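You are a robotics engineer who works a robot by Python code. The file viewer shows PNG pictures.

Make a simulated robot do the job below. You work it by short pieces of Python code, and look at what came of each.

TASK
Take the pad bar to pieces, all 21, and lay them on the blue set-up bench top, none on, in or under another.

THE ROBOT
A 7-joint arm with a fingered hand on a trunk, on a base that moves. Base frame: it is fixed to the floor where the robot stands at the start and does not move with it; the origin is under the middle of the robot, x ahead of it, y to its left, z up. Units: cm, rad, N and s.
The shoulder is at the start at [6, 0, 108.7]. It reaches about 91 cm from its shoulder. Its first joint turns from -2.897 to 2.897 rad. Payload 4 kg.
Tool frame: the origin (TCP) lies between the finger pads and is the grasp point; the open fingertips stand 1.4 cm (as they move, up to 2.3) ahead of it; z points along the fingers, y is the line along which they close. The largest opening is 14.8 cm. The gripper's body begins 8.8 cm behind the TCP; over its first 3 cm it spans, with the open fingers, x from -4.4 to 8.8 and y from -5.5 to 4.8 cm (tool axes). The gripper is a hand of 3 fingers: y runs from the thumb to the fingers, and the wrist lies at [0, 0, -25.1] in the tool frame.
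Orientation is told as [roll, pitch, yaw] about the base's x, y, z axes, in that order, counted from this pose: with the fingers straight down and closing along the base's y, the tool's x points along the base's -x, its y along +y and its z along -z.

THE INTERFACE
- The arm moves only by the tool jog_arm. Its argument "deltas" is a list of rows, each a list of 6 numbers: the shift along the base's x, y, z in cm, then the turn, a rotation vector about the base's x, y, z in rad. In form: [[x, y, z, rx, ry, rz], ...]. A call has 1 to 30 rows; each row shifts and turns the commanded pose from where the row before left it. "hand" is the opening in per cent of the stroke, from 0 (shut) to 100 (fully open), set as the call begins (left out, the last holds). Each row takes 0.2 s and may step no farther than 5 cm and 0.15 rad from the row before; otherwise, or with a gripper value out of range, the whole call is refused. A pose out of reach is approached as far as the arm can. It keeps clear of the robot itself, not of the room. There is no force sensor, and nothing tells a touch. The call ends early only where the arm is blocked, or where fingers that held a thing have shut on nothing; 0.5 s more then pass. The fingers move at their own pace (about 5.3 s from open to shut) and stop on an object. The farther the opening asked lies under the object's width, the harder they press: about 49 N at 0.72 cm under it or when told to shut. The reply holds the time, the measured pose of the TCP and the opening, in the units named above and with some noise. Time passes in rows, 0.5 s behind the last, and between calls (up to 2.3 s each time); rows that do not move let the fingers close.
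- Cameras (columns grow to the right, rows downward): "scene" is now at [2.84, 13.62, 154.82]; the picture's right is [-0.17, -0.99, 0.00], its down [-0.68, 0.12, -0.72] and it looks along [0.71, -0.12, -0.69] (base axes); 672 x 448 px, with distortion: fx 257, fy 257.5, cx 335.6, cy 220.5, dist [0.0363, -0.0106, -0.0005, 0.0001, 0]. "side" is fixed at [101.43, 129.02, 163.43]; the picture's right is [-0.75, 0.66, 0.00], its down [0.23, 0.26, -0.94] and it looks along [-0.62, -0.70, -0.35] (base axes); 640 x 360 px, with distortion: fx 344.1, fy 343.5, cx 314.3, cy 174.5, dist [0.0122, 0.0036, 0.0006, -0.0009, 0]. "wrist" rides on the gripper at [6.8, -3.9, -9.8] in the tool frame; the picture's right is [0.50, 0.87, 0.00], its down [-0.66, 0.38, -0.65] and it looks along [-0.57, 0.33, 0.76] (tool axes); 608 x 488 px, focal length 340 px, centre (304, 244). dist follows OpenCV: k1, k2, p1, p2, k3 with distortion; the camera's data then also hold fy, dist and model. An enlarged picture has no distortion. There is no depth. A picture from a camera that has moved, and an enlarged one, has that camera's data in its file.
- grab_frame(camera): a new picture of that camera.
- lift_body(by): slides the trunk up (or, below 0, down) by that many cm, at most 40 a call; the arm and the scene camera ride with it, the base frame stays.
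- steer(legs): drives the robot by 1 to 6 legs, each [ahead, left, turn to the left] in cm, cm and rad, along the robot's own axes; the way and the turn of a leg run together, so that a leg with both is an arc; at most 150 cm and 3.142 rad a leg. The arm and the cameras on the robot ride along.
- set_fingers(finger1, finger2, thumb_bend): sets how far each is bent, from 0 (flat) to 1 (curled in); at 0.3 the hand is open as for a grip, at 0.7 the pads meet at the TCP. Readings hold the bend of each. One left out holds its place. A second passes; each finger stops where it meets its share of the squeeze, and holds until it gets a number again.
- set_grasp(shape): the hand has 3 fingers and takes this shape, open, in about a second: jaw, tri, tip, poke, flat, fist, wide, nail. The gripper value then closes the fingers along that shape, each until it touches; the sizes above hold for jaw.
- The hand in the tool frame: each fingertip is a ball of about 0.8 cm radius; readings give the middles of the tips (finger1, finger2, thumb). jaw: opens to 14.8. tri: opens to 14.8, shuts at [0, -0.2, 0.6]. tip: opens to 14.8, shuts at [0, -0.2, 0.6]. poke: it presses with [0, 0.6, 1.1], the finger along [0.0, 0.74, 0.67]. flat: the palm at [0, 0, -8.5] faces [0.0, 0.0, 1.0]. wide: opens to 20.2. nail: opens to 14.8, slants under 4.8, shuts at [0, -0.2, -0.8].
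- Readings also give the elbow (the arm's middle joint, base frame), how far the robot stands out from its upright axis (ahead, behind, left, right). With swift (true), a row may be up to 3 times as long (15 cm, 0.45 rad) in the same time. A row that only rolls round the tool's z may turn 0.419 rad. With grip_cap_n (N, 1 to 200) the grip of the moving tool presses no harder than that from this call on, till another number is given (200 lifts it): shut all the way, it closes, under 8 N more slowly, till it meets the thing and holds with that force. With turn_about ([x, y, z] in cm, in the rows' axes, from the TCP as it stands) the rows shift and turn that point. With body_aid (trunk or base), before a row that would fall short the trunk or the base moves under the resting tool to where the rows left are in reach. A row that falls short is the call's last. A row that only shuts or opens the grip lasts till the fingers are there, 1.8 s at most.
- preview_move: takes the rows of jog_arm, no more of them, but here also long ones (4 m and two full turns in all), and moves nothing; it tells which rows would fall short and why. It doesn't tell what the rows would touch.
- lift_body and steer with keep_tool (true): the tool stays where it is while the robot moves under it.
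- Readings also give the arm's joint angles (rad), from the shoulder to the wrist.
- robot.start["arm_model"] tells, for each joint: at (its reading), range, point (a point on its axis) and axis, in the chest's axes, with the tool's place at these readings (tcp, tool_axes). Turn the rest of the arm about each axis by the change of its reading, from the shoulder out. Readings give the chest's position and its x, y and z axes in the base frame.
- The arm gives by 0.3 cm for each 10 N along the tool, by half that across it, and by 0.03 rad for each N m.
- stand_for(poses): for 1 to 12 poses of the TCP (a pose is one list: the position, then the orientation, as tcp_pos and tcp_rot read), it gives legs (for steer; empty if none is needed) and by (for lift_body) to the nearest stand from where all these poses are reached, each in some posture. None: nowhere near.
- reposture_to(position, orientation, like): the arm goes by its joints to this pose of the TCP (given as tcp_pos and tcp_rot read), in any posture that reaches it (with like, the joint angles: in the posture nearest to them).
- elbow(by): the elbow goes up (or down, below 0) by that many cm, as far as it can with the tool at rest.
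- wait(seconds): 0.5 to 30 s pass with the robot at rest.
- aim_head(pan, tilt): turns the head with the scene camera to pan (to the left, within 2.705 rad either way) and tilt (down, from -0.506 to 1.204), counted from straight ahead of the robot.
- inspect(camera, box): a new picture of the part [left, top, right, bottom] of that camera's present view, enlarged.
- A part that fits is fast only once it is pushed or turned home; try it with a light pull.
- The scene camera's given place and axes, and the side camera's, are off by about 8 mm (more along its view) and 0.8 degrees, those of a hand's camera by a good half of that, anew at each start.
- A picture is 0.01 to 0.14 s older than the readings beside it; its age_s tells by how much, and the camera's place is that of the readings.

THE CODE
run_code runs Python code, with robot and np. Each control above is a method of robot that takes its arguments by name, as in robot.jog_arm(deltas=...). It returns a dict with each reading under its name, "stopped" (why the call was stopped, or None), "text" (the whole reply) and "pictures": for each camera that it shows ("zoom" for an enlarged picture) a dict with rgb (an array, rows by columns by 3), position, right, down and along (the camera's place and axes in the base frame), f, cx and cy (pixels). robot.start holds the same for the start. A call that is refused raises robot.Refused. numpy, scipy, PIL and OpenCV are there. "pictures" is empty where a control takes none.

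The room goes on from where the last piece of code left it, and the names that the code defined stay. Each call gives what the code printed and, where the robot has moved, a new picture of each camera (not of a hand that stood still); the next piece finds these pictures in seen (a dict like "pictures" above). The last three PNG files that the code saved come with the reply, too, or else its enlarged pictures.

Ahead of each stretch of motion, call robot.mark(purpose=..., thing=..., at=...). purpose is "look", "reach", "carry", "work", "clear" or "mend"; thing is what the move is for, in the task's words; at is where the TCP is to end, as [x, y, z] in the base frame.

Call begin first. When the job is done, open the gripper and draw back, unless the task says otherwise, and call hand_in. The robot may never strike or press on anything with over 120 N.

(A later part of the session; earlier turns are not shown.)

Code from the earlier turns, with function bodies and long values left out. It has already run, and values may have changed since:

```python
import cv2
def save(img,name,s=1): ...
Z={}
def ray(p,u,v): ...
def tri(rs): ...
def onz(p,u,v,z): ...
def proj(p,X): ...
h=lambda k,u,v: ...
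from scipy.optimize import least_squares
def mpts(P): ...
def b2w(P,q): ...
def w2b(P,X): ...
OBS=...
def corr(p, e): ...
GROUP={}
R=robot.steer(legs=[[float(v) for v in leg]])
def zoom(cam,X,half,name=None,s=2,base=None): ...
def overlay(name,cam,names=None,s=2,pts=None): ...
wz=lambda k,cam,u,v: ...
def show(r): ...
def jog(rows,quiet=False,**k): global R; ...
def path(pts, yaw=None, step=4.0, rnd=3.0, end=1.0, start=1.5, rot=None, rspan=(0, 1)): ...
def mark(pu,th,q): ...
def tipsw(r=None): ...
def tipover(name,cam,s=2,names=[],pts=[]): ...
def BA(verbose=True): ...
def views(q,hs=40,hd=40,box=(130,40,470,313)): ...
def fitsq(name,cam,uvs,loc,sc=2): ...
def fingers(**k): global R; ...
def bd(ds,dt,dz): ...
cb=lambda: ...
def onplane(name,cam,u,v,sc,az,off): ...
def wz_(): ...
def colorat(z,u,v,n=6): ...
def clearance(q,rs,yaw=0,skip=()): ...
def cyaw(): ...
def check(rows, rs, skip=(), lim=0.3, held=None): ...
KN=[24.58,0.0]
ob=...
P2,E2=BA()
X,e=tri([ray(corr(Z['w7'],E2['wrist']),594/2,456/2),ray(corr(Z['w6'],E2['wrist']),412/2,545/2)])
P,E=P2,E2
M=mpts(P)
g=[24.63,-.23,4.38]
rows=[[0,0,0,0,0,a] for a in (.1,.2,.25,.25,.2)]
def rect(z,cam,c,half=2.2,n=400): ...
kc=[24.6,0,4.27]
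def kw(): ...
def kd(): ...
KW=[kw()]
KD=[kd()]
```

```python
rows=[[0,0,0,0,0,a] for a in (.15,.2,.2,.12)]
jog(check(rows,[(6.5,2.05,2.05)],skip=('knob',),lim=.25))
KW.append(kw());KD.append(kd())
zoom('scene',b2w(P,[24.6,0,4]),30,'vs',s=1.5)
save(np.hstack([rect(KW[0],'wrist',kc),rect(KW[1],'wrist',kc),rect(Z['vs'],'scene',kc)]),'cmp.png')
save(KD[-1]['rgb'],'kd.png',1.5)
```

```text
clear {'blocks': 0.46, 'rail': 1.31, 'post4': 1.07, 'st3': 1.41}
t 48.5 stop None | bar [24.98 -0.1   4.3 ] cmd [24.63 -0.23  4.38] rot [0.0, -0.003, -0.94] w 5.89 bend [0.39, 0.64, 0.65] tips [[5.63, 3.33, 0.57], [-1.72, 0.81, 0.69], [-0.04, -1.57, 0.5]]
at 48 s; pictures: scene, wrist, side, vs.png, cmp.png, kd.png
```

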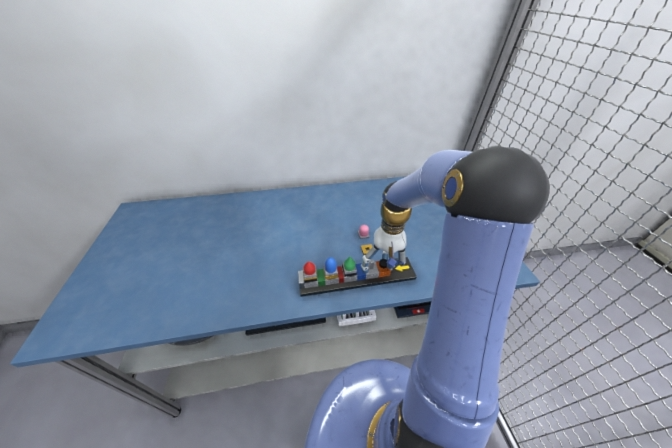

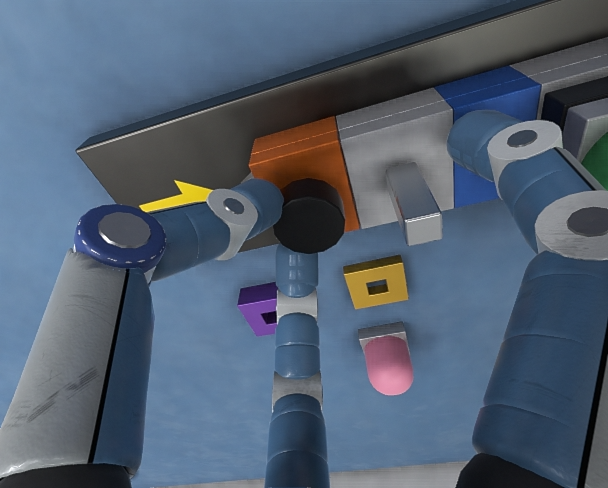

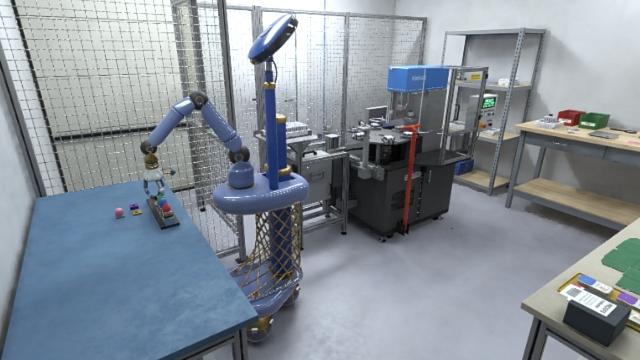

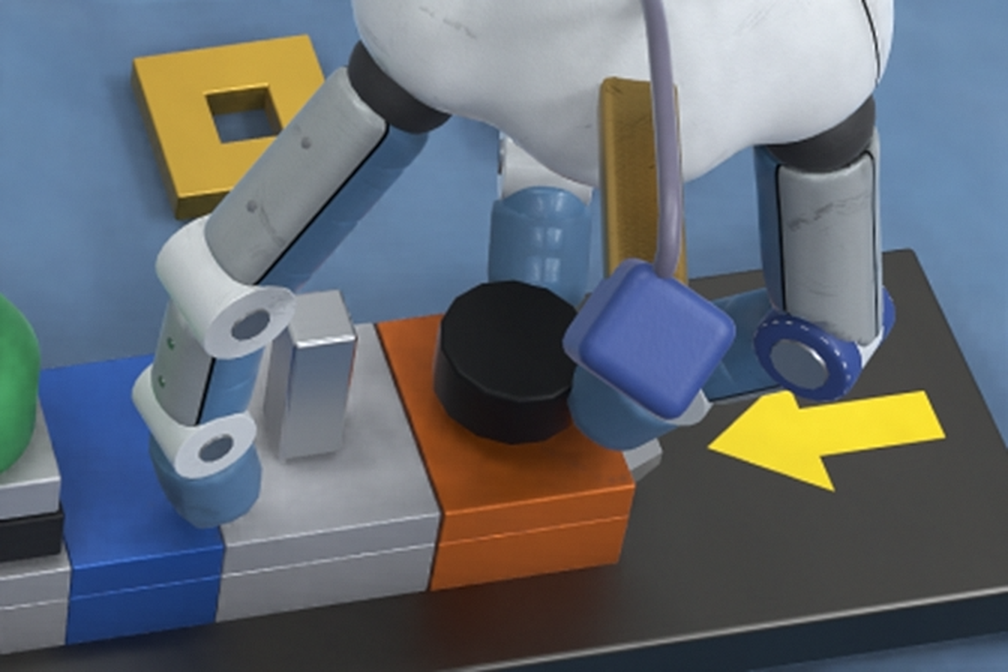

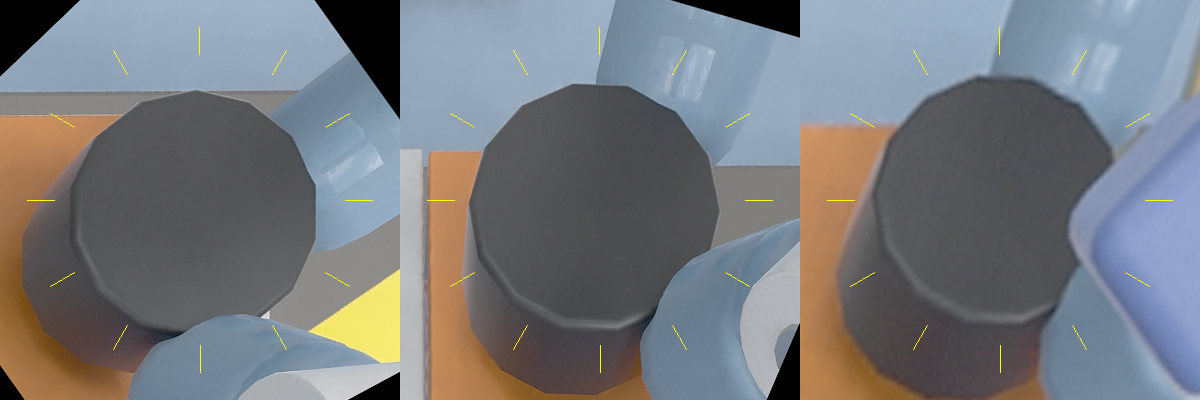

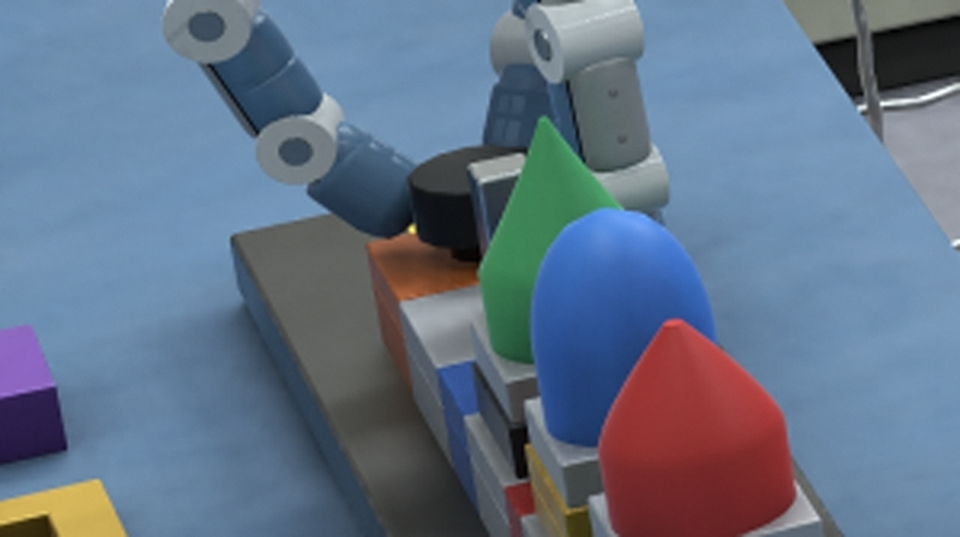

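```python
jog([bd(0,0,.2),bd(0,0,.25)])
KW.append(kw());KD.append(kd())
zoom('scene',b2w(P,[24.6,0,4]),30,'vs',s=1.5)
save(np.hstack([KD[-2]['rgb'][50:250,200:400],KD[-1]['rgb'][50:250,200:400]]),'kd.png',3)
save(np.hstack([KW[-2]['rgb'],KW[-1]['rgb']]),'cmp.png')
```

```text
t 49.1 stop None | bar [24.78 -0.26  4.48] cmd [24.63 -0.23  4.83] rot [0.001, 0.001, -0.939] w 5.92 bend [0.39, 0.63, 0.65] tips [[5.63, 3.33, 0.57], [-1.69, 0.82, 0.75], [-0.04, -1.57, 0.5]]
at 49 s; pictures: scene, wrist, side, vs.png, kd.png, cmp.png
```

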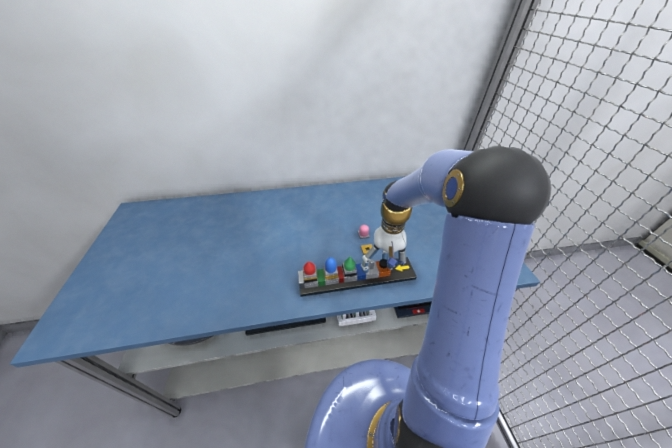

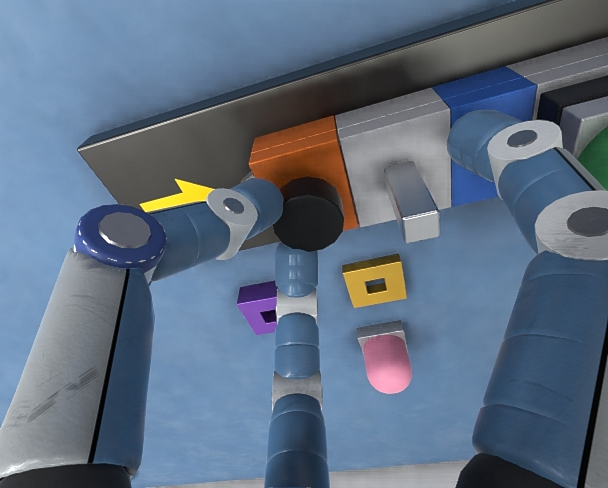

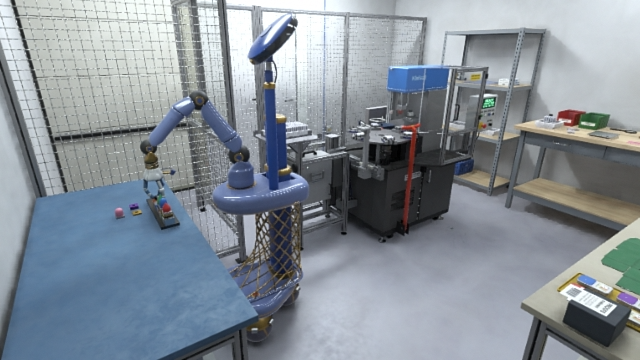

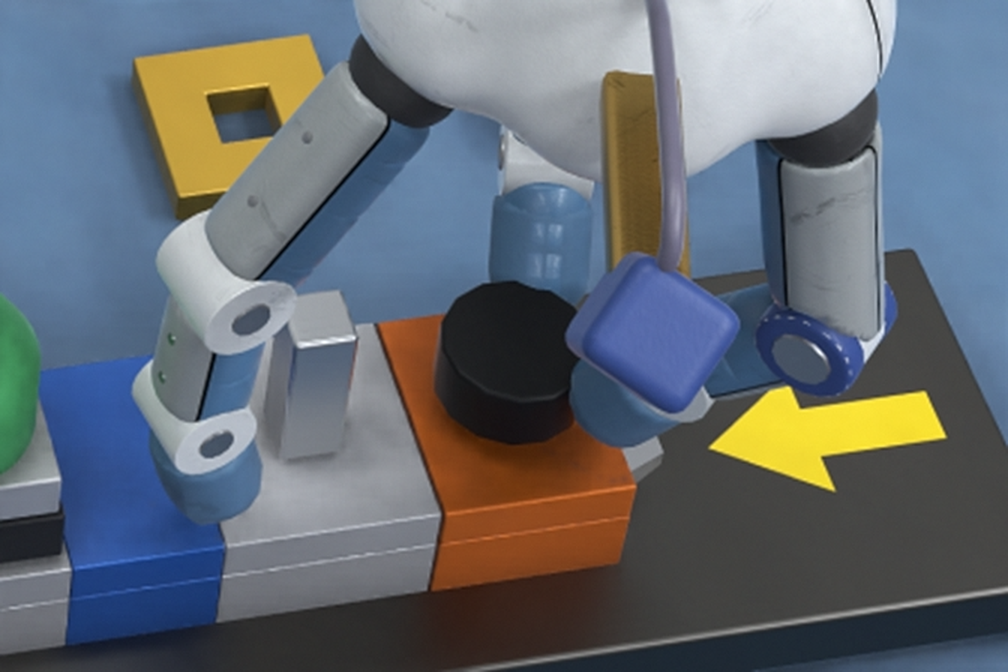

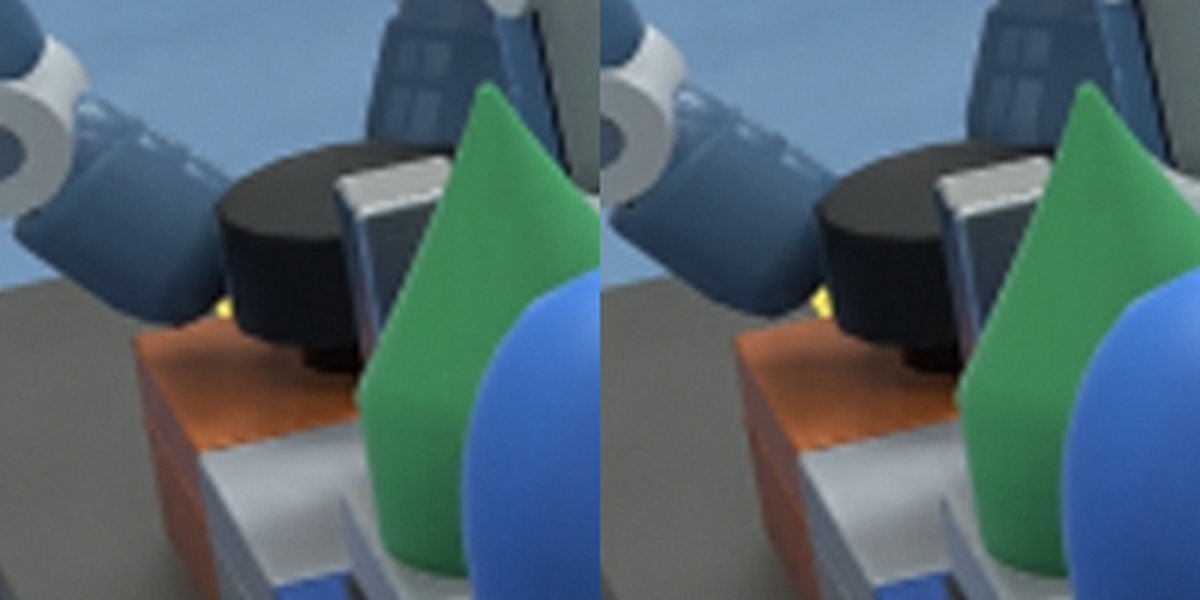

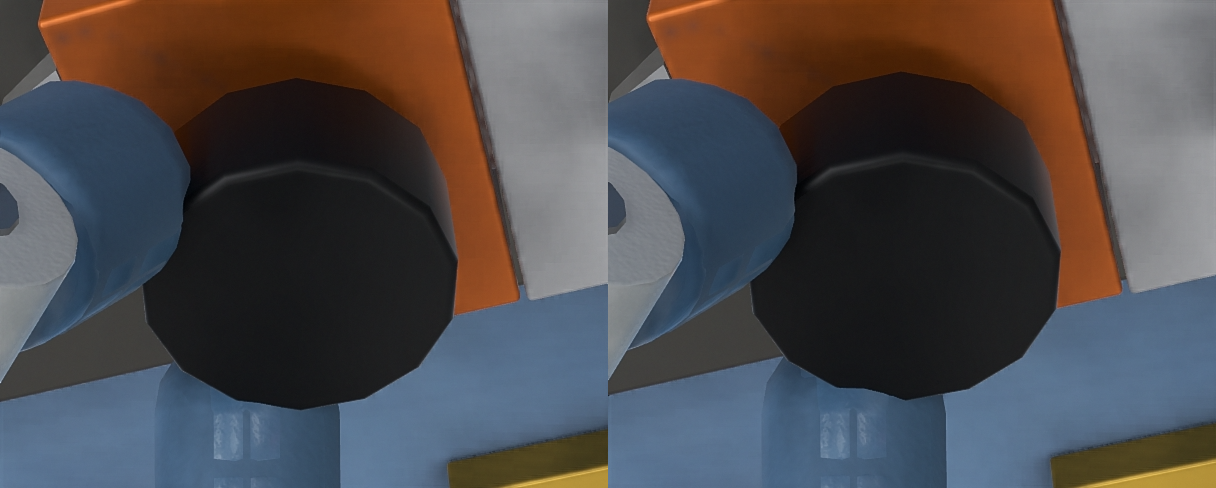

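```python
rows=[[0,0,dz,0,0,a] for dz,a in ((-.25,.15),(0,.28),(0,.3),(0,.28),(0,.17))]
print(np.degrees(cyaw()+1.18))
jog(check(rows,[(6.5,2.05,2.05)],skip=('knob',),lim=.25))
def klook():
    KW.append(kw());KD.append(kd())
    zoom('scene',b2w(P,[24.6,0,4]),30,'vs',s=1.5)
    save(np.hstack([KD[1]['rgb'][50:250,200:400],KD[-1]['rgb'][50:250,200:400]]),'kd.png',3)
    save(np.hstack([KW[-2]['rgb'],KW[-1]['rgb']]),'cmp.png')
klook()
```

```text
21.285958006208503
  clear {'blocks': 0.66, 'post4': 0.5}
t 50.5 stop None | bar [24.84  0.14  4.52] cmd [24.63 -0.23  4.58] rot [-0.003, -0.003, 0.238] w 5.93 bend [0.39, 0.63, 0.65] tips [[5.63, 3.33, 0.57], [-1.84, 0.69, 0.88], [-0.04, -1.57, 0.5]]
at 50 s; pictures: scene, wrist, side, vs.png, kd.png, cmp.png
```

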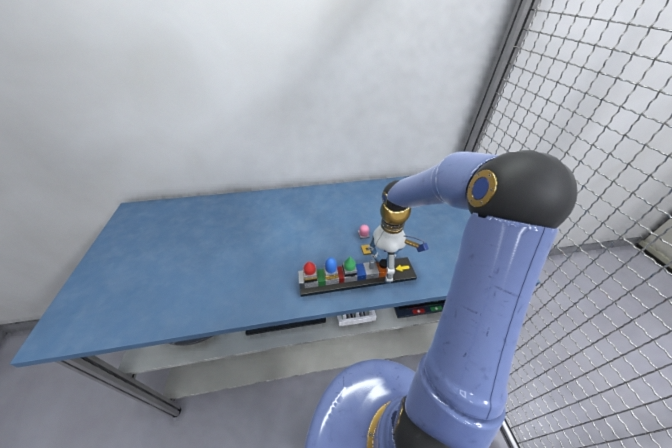

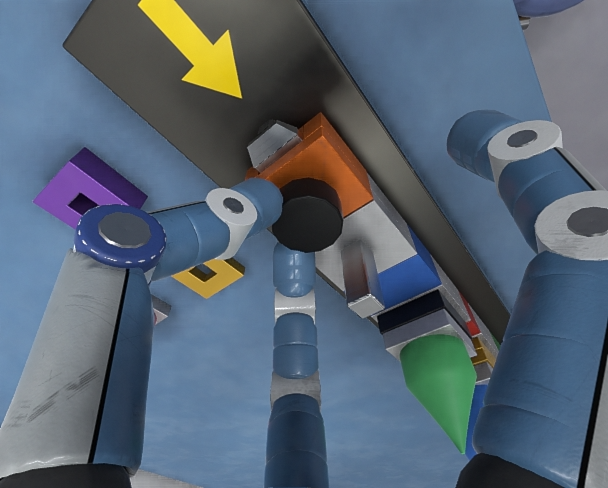

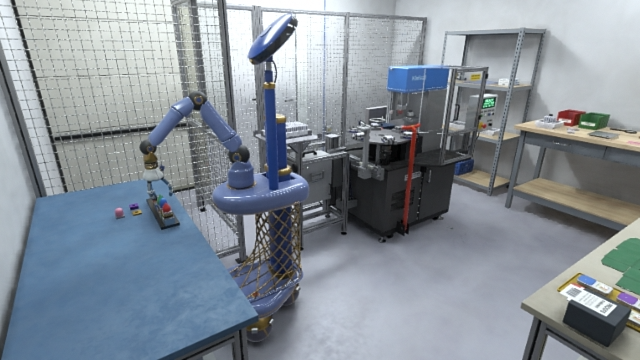

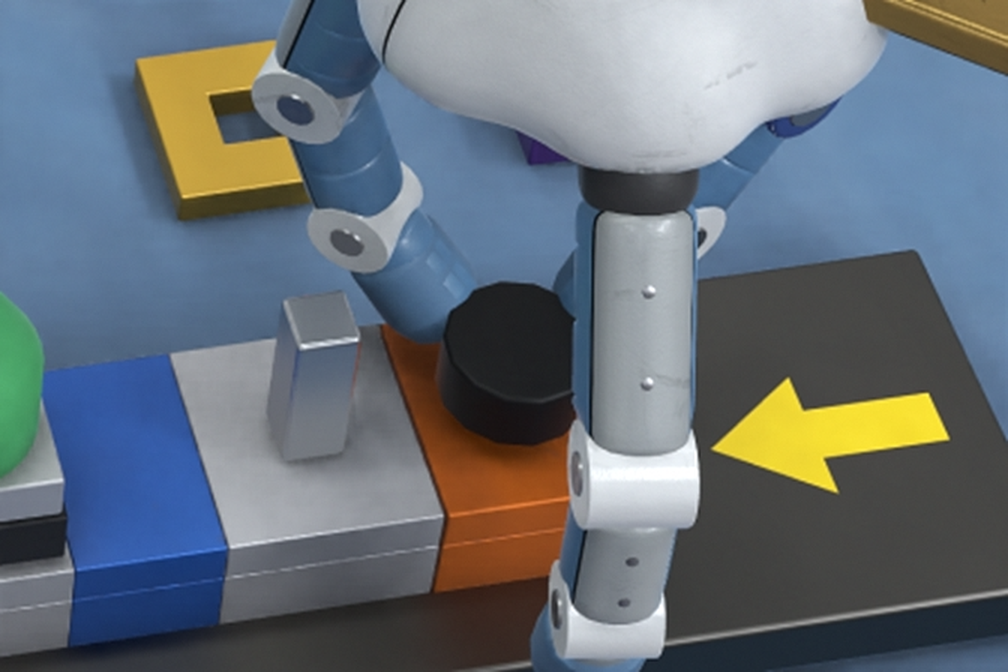

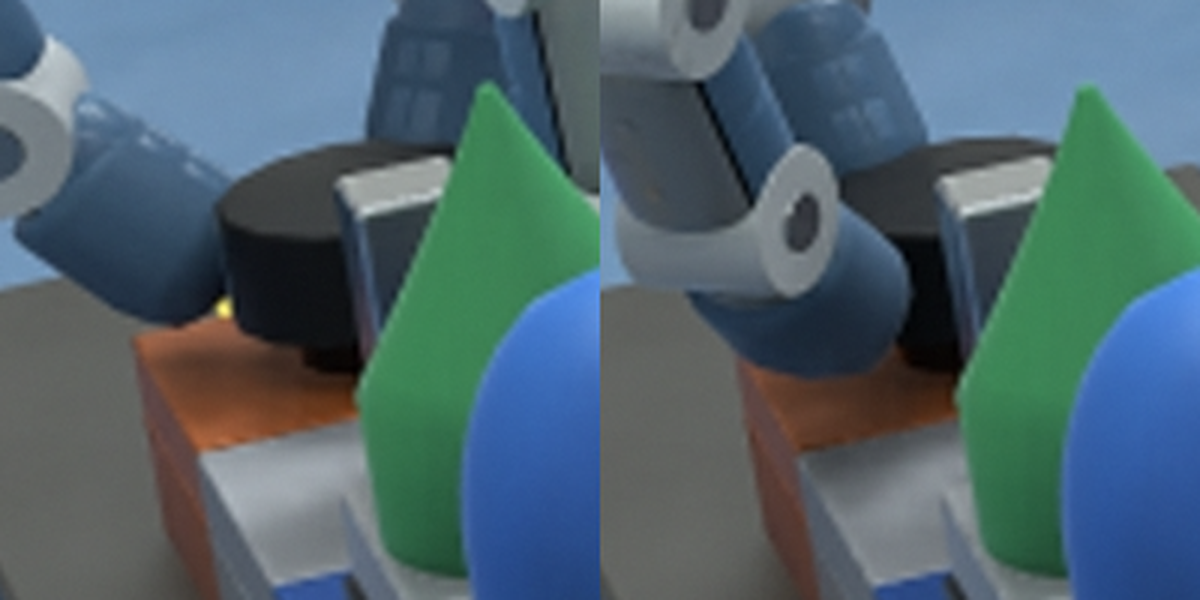

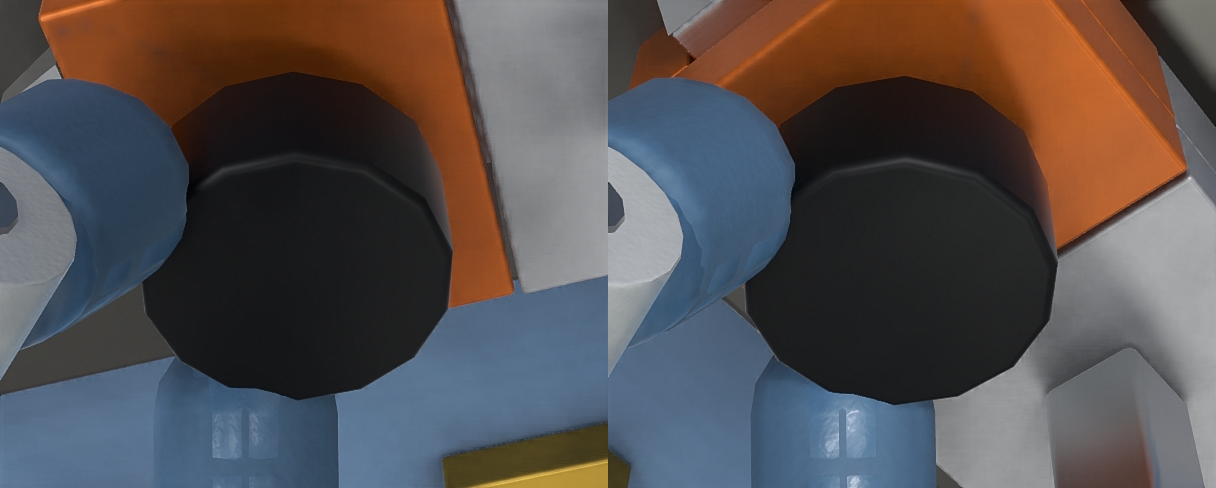

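```python
ST=np.array([.16,.3,.38,.4,.4,.4,.37,.28,.16]);print(ST.sum())
def stroke(dz_back=-.2,dz_fwd=.3,cap=12):
    fingers(finger2=.585,thumb_bend=.585)
    rows=[[0,0,dz_back*a/ST.sum(),0,0,-a] for a in ST]
    jog(check(rows,[(6.5,2.95,2.95)],skip=('knob',),lim=.25),grip_cap_n=cap)
    fingers(finger2=.66,thumb_bend=.66)
    KW.append(kw())
    rows=[[0,0,dz_fwd*a/ST.sum(),0,0,a] for a in ST]
    jog(check(rows,[(6.5,2.05,2.05)],skip=('knob',),lim=.25))
stroke();klook()
```

```text
2.8500000000000005
t 51.4 stop None | bar [24.58 -0.1   4.57] cmd [24.63 -0.23  4.58] rot [0.001, 0.003, 0.244] w 6.91 bend [0.39, 0.58, 0.58] tips [[5.63, 3.33, 0.57], [-2.61, 1.54, 0.59], [0.03, -3.03, 0.64]]
  clear {'blocks': 0.46, 'post4': 0.62, 'rail': 1.31, 'st3': 1.42}
t 53.7 stop None | bar [24.59 -0.12  4.38] cmd [24.63 -0.23  4.38] rot [-0.001, 0.002, -2.612] w 6.91 bend [0.39, 0.58, 0.58] tips [[5.61, 3.23, 0.68], [-2.61, 1.54, 0.59], [0.03, -3.03, 0.64]]
t 54.9 stop None | bar [24.51 -0.32  4.21] cmd [24.63 -0.23  4.38] rot [-0.003, 0.002, -2.608] w 5.95 bend [0.39, 0.63, 0.65] tips [[5.61, 3.23, 0.68], [-1.58, 1.04, 0.75], [0.01, -1.58, 0.66]]
  clear {'blocks': 0.46, 'rail': 1.31, 'post4': 0.5, 'st3': 1.42}
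t 57.1 stop None | bar [24.92  0.04  4.51] cmd [24.63 -0.23  4.68] rot [-0.003, 0.001, 0.24] w 5.89 bend [0.39, 0.63, 0.67] tips [[5.61, 3.23, 0.68], [-1.98, 0.71, 0.69], [-0.1, -1.69, 0.74]]
at 57 s; pictures: scene, wrist, side, vs.png, kd.png, cmp.png
```

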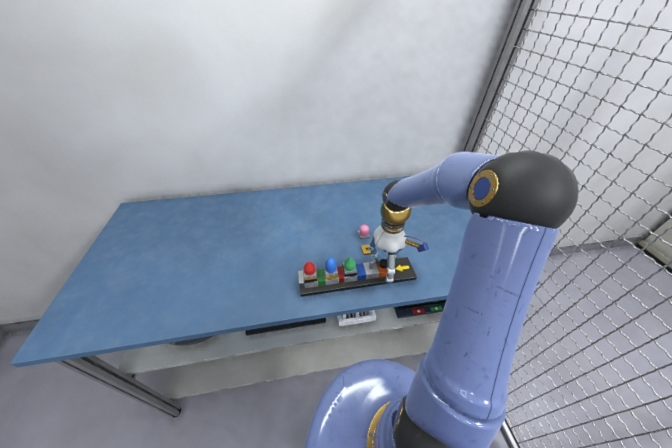

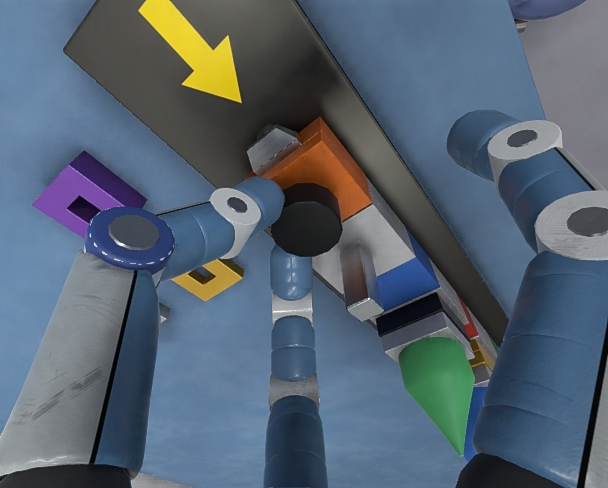

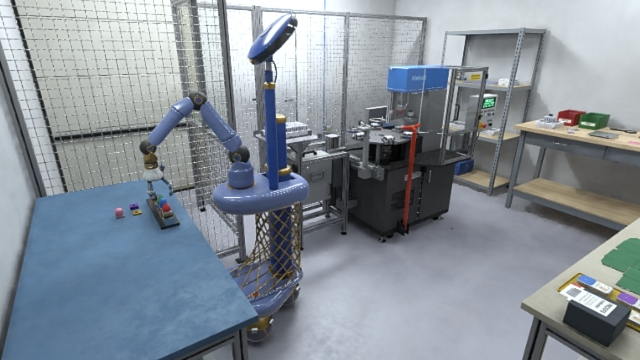

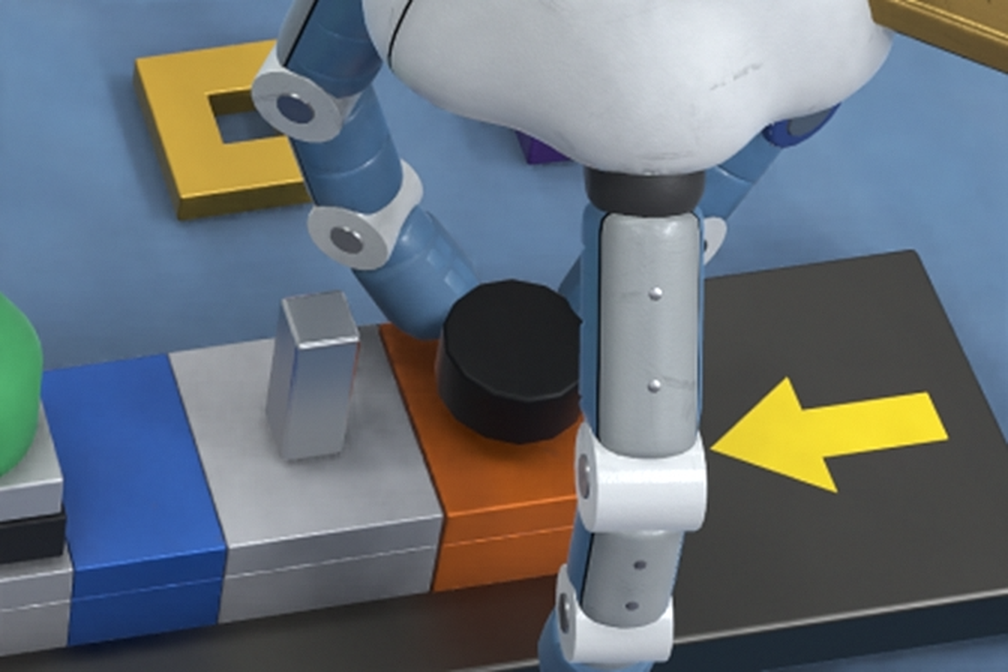

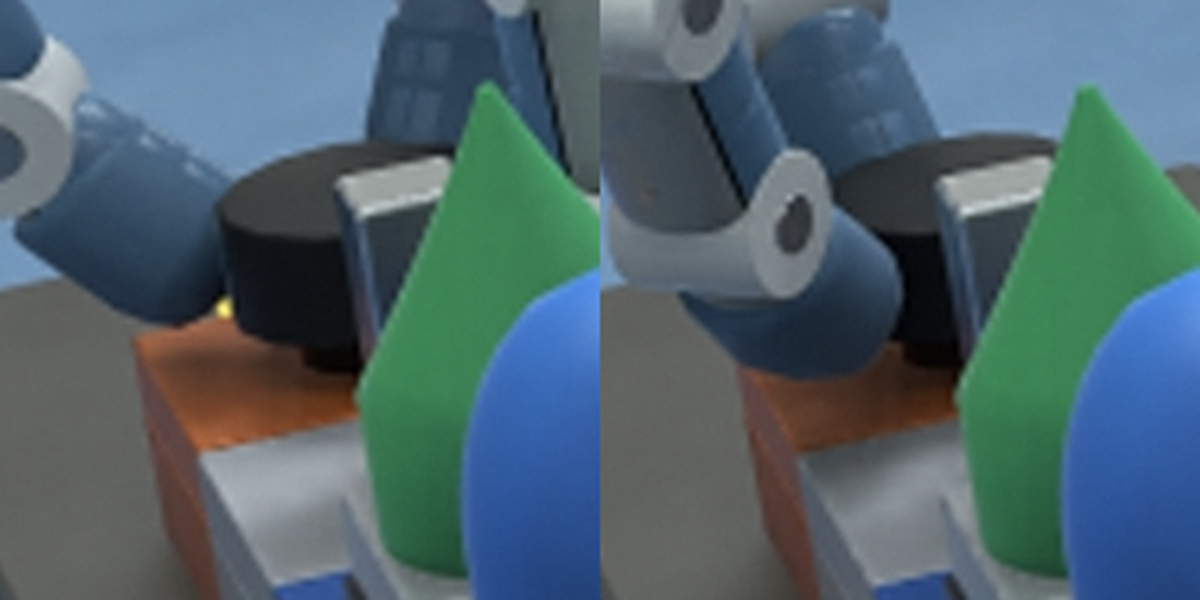

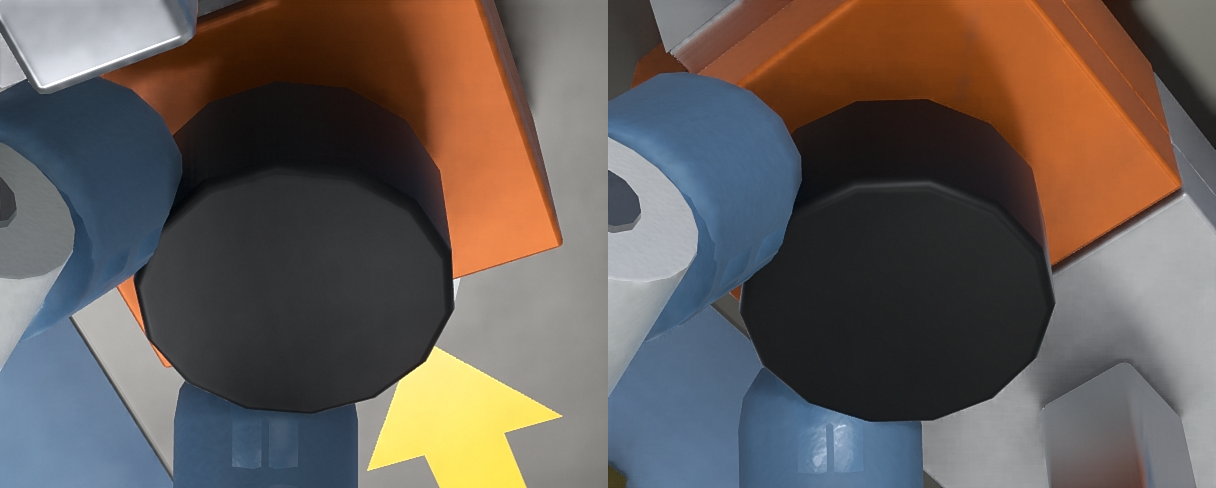

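```python
def ktop(z):
    im=z['rgb'].astype(float);col=im[55:115,324:332,2].mean(1)
    bg=col[:8].mean();dk=np.sort(col)[:3].mean();th=(bg+dk)/2;i=np.argmax(col<th)
    v=55+i-1+(col[i-1]-th)/(col[i-1]-col[i])
    return v
pxcm=float(np.diff(proj(corr(KD[1],E['side']),b2w(P,[[24.6,0,5],[24.6,0,4]]))[:,1])[0])
print(pxcm,[round(ktop(z),1) for z in KD])
stroke(dz_back=-.2,dz_fwd=.3);klook();print([round(ktop(z),1) for z in KD])
```

```text
27.9173349544335 [np.float64(96.2), np.float64(74.2), np.float64(75.8), np.float64(95.5), np.float64(94.0)]
t 58.3 stop None | bar [24.61 -0.18  4.53] cmd [24.63 -0.23  4.68] rot [-0.001, 0.003, 0.241] w 6.91 bend [0.39, 0.58, 0.57] tips [[5.61, 3.23, 0.68], [-2.62, 1.34, 0.6], [-0.01, -3.0, 0.56]]
  clear {'blocks': 0.56, 'post4': 0.62, 'st3': 1.42, 'rail': 1.41}
t 60.6 stop None | bar [24.6  -0.06  4.49] cmd [24.63 -0.23  4.48] rot [-0.002, 0.0, -2.606] w 6.91 bend [0.39, 0.58, 0.57] tips [[5.61, 3.23, 0.68], [-2.69, 1.46, 0.59], [0.0, -3.05, 0.6]]
t 61.9 stop None | bar [24.58 -0.31  4.46] cmd [24.63 -0.23  4.48] rot [-0.004, -0.002, -2.608] w 5.93 bend [0.39, 0.63, 0.67] tips [[5.61, 3.23, 0.68], [-1.58, 0.96, 0.71], [-0.05, -1.59, 0.69]]
  clear {'blocks': 0.56, 'rail': 1.41, 'post4': 0.5, 'st3': 1.42}
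t 64.1 stop None | bar [24.99  0.07  4.49] cmd [24.63 -0.23  4.78] rot [-0.007, -0.001, 0.239] w 5.88 bend [0.39, 0.63, 0.65] tips [[5.61, 3.23, 0.68], [-2.04, 0.65, 0.63], [0.03, -1.51, 0.44]]
[np.float64(96.2), np.float64(74.2), np.float64(75.8), np.float64(95.5), np.float64(94.0), np.float64(93.3)]
at 64 s; pictures: scene, wrist, side, vs.png, kd.png, cmp.png
```

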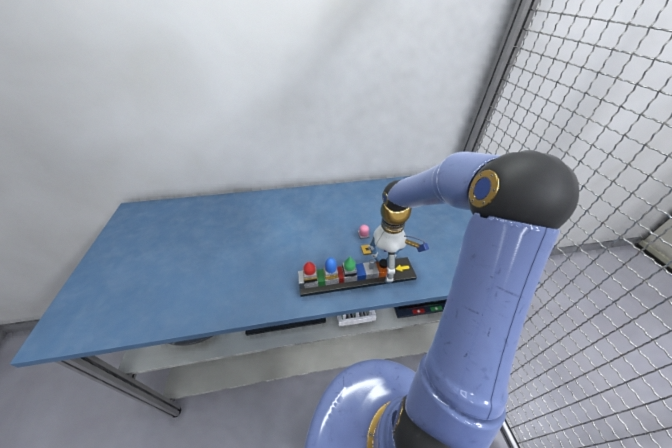

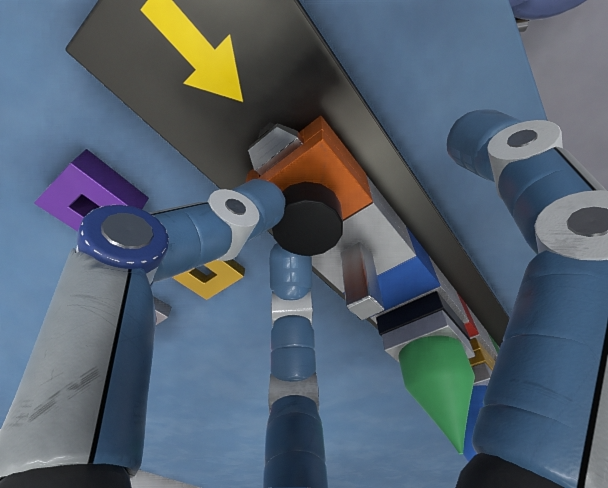

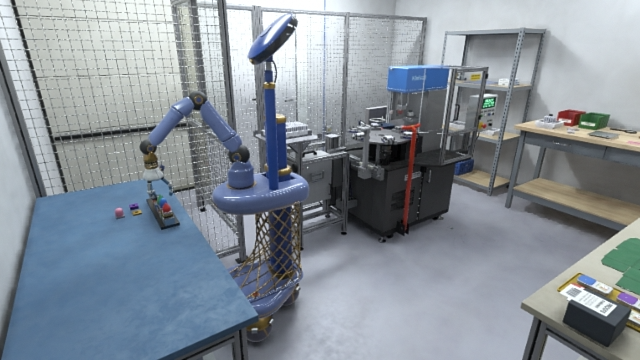

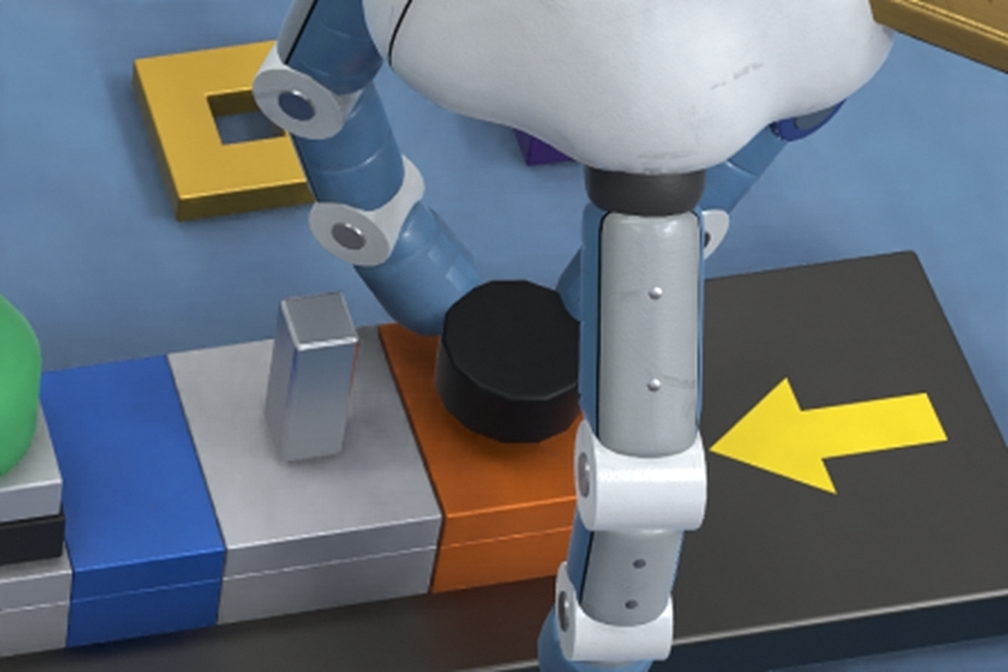

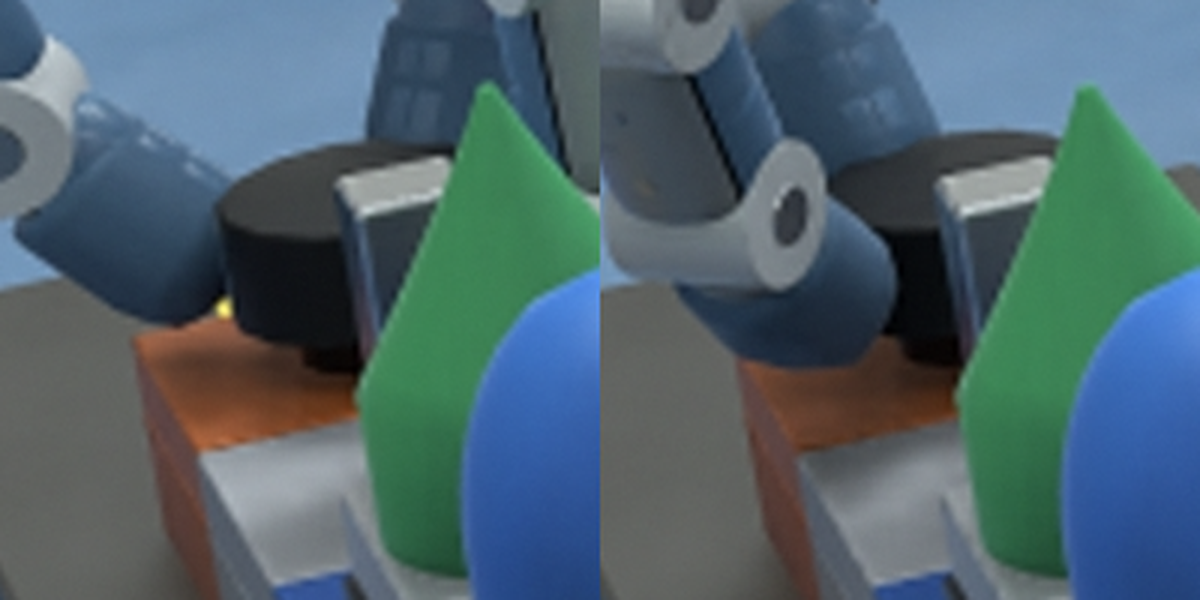

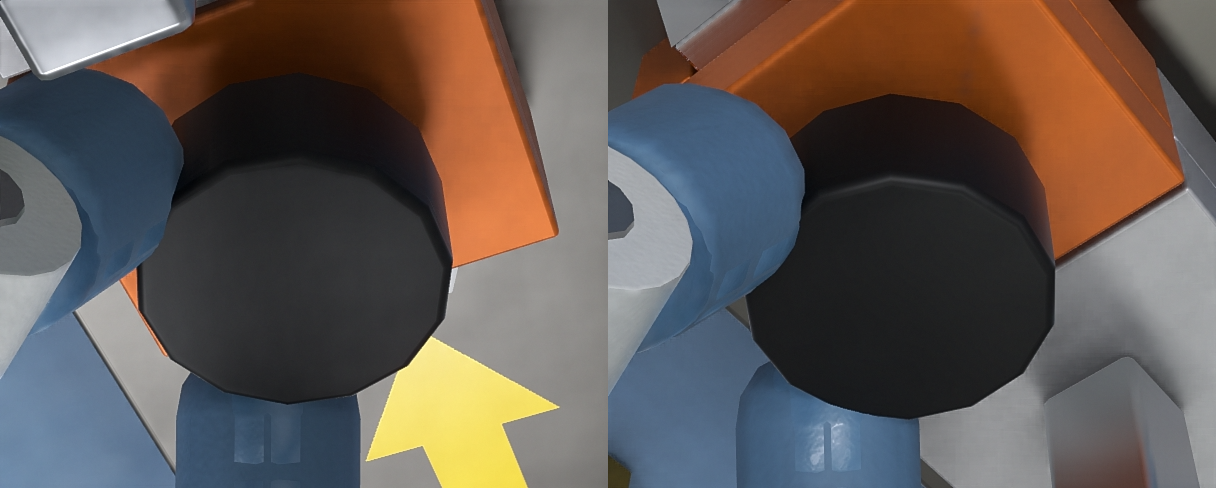

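```python
ims=[];ims2=[]
for i,cr in ((3,(1187-608,171)),(5,(1181-608,187)),(7,(1183-608,184))):
    p=corr(KW[i],E['wrist'])
    c=w2b(P,onz(p,*cr,P['z0']+2.4));off=c-np.array(M['e7FT'])
    im=rect(KW[i],'wrist',[24.6+off[0],off[1],4.27],half=1.6,n=400);ims.append(im)
    g_=cv2.GaussianBlur(im[...,2].astype(np.float32),(0,0),1);pts=[]
    for a in np.radians(np.arange(60,230,3)):
        rr=np.arange(140,199,.25);v=cv2.remap(g_,(200+rr*np.cos(a)).astype(np.float32)[None],(200-rr*np.sin(a)).astype(np.float32)[None],cv2.INTER_LINEAR)[0]
        j=np.argmax(v[8:]-v[:-8])+4;pts.append([rr[j]*np.cos(a),rr[j]*np.sin(a)])
    pts=np.array(pts)/125
    def f(x):
        d=pts-x[:2];an=(np.arctan2(d[:,1],d[:,0])-x[2])%(2*np.pi/14)-np.pi/14
        return np.linalg.norm(d,axis=1)*np.cos(an)-x[3]
    best=min((least_squares(f,[0,0,ph,1.33],loss='soft_l1',f_scale=.01) for ph in (0,.15,.3)),key=lambda s:s.cost)
    print(i,off,np.round(best.x,3).tolist(),best.cost, 'view',w2b(P,p['position'])-[24.6,0,4.27])
save(np.hstack(ims),'cmp.png')
save(np.hstack([KD[i]['rgb'][80:180,280:360] for i in (3,4,5)]),'kd.png',5)
```

```text
3 [-0.12  0.01 -0.  ] [-0.062, 0.038, 0.193, 1.358] 0.0017645824418006922 view [ 6.18 -4.97 10.28]
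5 [ 0.05  0.02 -0.  ] [-0.105, 0.046, 0.029, 1.353] 0.00017740187956707127 view [ 6.42 -5.   10.23]
7 [ 0.09  0.03 -0.  ] [-0.115, 0.018, 0.291, 1.346] 0.0008872054880259854 view [ 6.44 -5.   10.19]
at 64 s; pictures: cmp.png, kd.png
```

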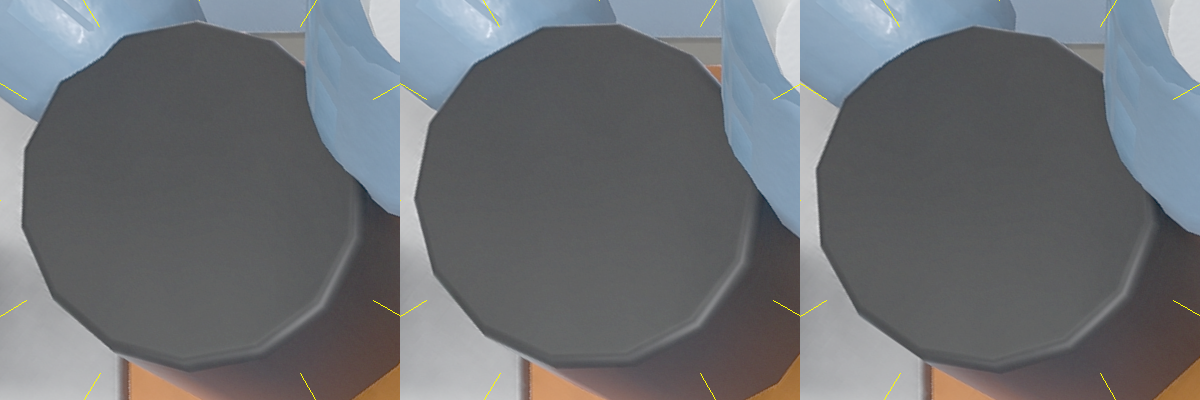

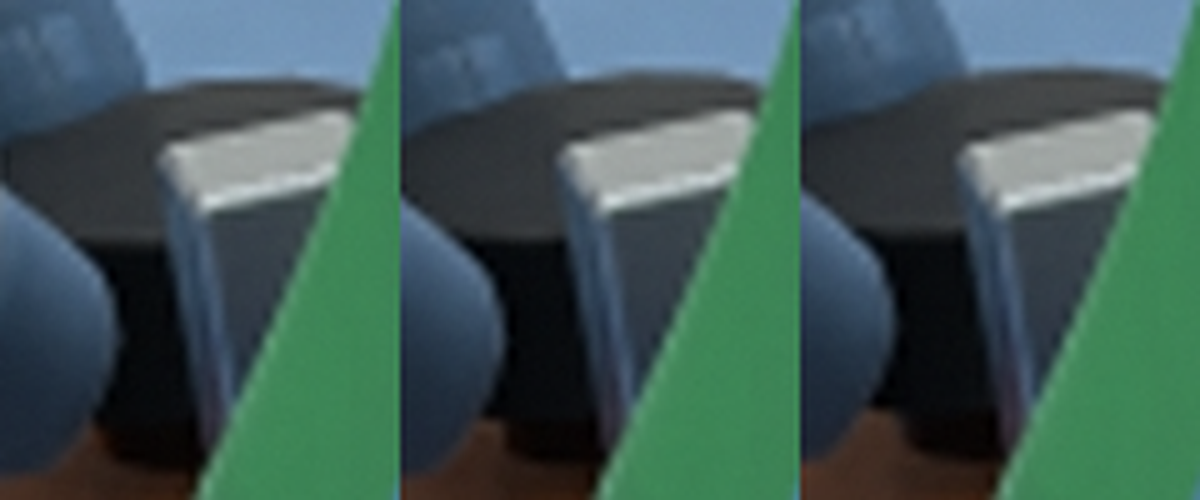

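```python
for i in range(2):
    stroke(dz_back=-.3,dz_fwd=.33);klook()
    k=[ktop(z) for z in KD[3:]];print(np.round(k,1))
    if k[-2]-k[-1]>2.6 or k[-2]-k[-1]<.3: break
```

```text
t 65.3 stop None | bar [24.6  -0.05  4.59] cmd [24.63 -0.23  4.78] rot [-0.003, -0.002, 0.242] w 6.92 bend [0.39, 0.58, 0.58] tips [[5.61, 3.23, 0.68], [-2.65, 1.39, 0.58], [0.02, -3.0, 0.6]]
  clear {'blocks': 0.56, 'post4': 0.62, 'st3': 1.42, 'rail': 1.41}
t 67.4 stop None | bar [24.55 -0.02  4.52] cmd [24.63 -0.23  4.48] rot [-0.003, -0.002, -2.611] w 6.92 bend [0.39, 0.58, 0.58] tips [[5.61, 3.23, 0.68], [-2.63, 1.57, 0.63], [0.02, -3.0, 0.6]]
t 68.7 stop None | bar [24.5  -0.31  4.35] cmd [24.63 -0.23  4.48] rot [-0.005, -0.001, -2.607] w 5.97 bend [0.39, 0.63, 0.66] tips [[5.61, 3.23, 0.68], [-1.6, 0.99, 0.68], [-0.01, -1.57, 0.68]]
  clear {'blocks': 0.56, 'rail': 1.41, 'post4': 0.5, 'st3': 1.42}
t 70.9 stop None | bar [24.88  0.04  4.53] cmd [24.63 -0.23  4.81] rot [-0.004, 0.004, 0.241] w 5.85 bend [0.39, 0.63, 0.65] tips [[5.61, 3.23, 0.68], [-1.92, 0.77, 0.63], [0.01, -1.52, 0.47]]
[95.5 94.  93.3 91.9]
t 72.1 stop None | bar [24.65 -0.02  4.61] cmd [24.63 -0.23  4.81] rot [-0.001, 0.004, 0.241] w 6.92 bend [0.39, 0.58, 0.58] tips [[5.61, 3.23, 0.68], [-2.58, 1.44, 0.66], [-0.06, -3.01, 0.62]]
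  clear {'blocks': 0.59, 'post4': 0.62, 'st3': 1.42, 'rail': 1.44}
t 74.3 stop None | bar [24.64 -0.16  4.38] cmd [24.63 -0.23  4.51] rot [-0.003, 0.001, -2.611] w 6.92 bend [0.39, 0.58, 0.58] tips [[5.61, 3.23, 0.68], [-2.58, 1.45, 0.56], [-0.06, -3.01, 0.62]]
t 75.6 stop None | bar [24.47 -0.29  4.4 ] cmd [24.63 -0.23  4.51] rot [-0.004, 0.0, -2.608] w 5.96 bend [0.39, 0.63, 0.67] tips [[5.61, 3.23, 0.68], [-1.75, 1.14, 0.78], [0.05, -1.58, 0.67]]
  clear {'blocks': 0.59, 'rail': 1.44, 'post4': 0.5, 'st3': 1.42}
t 77.9 stop None | bar [24.84  0.02  4.49] cmd [24.63 -0.23  4.84] rot [0.002, 0.002, 0.235] w 5.92 bend [0.39, 0.63, 0.65] tips [[5.61, 3.23, 0.68], [-1.97, 0.61, 0.75], [-0.02, -1.56, 0.42]]
[95.5 94.  93.3 91.9 91. ]
at 78 s; pictures: scene, wrist, side, vs.png, kd.png, cmp.png
```

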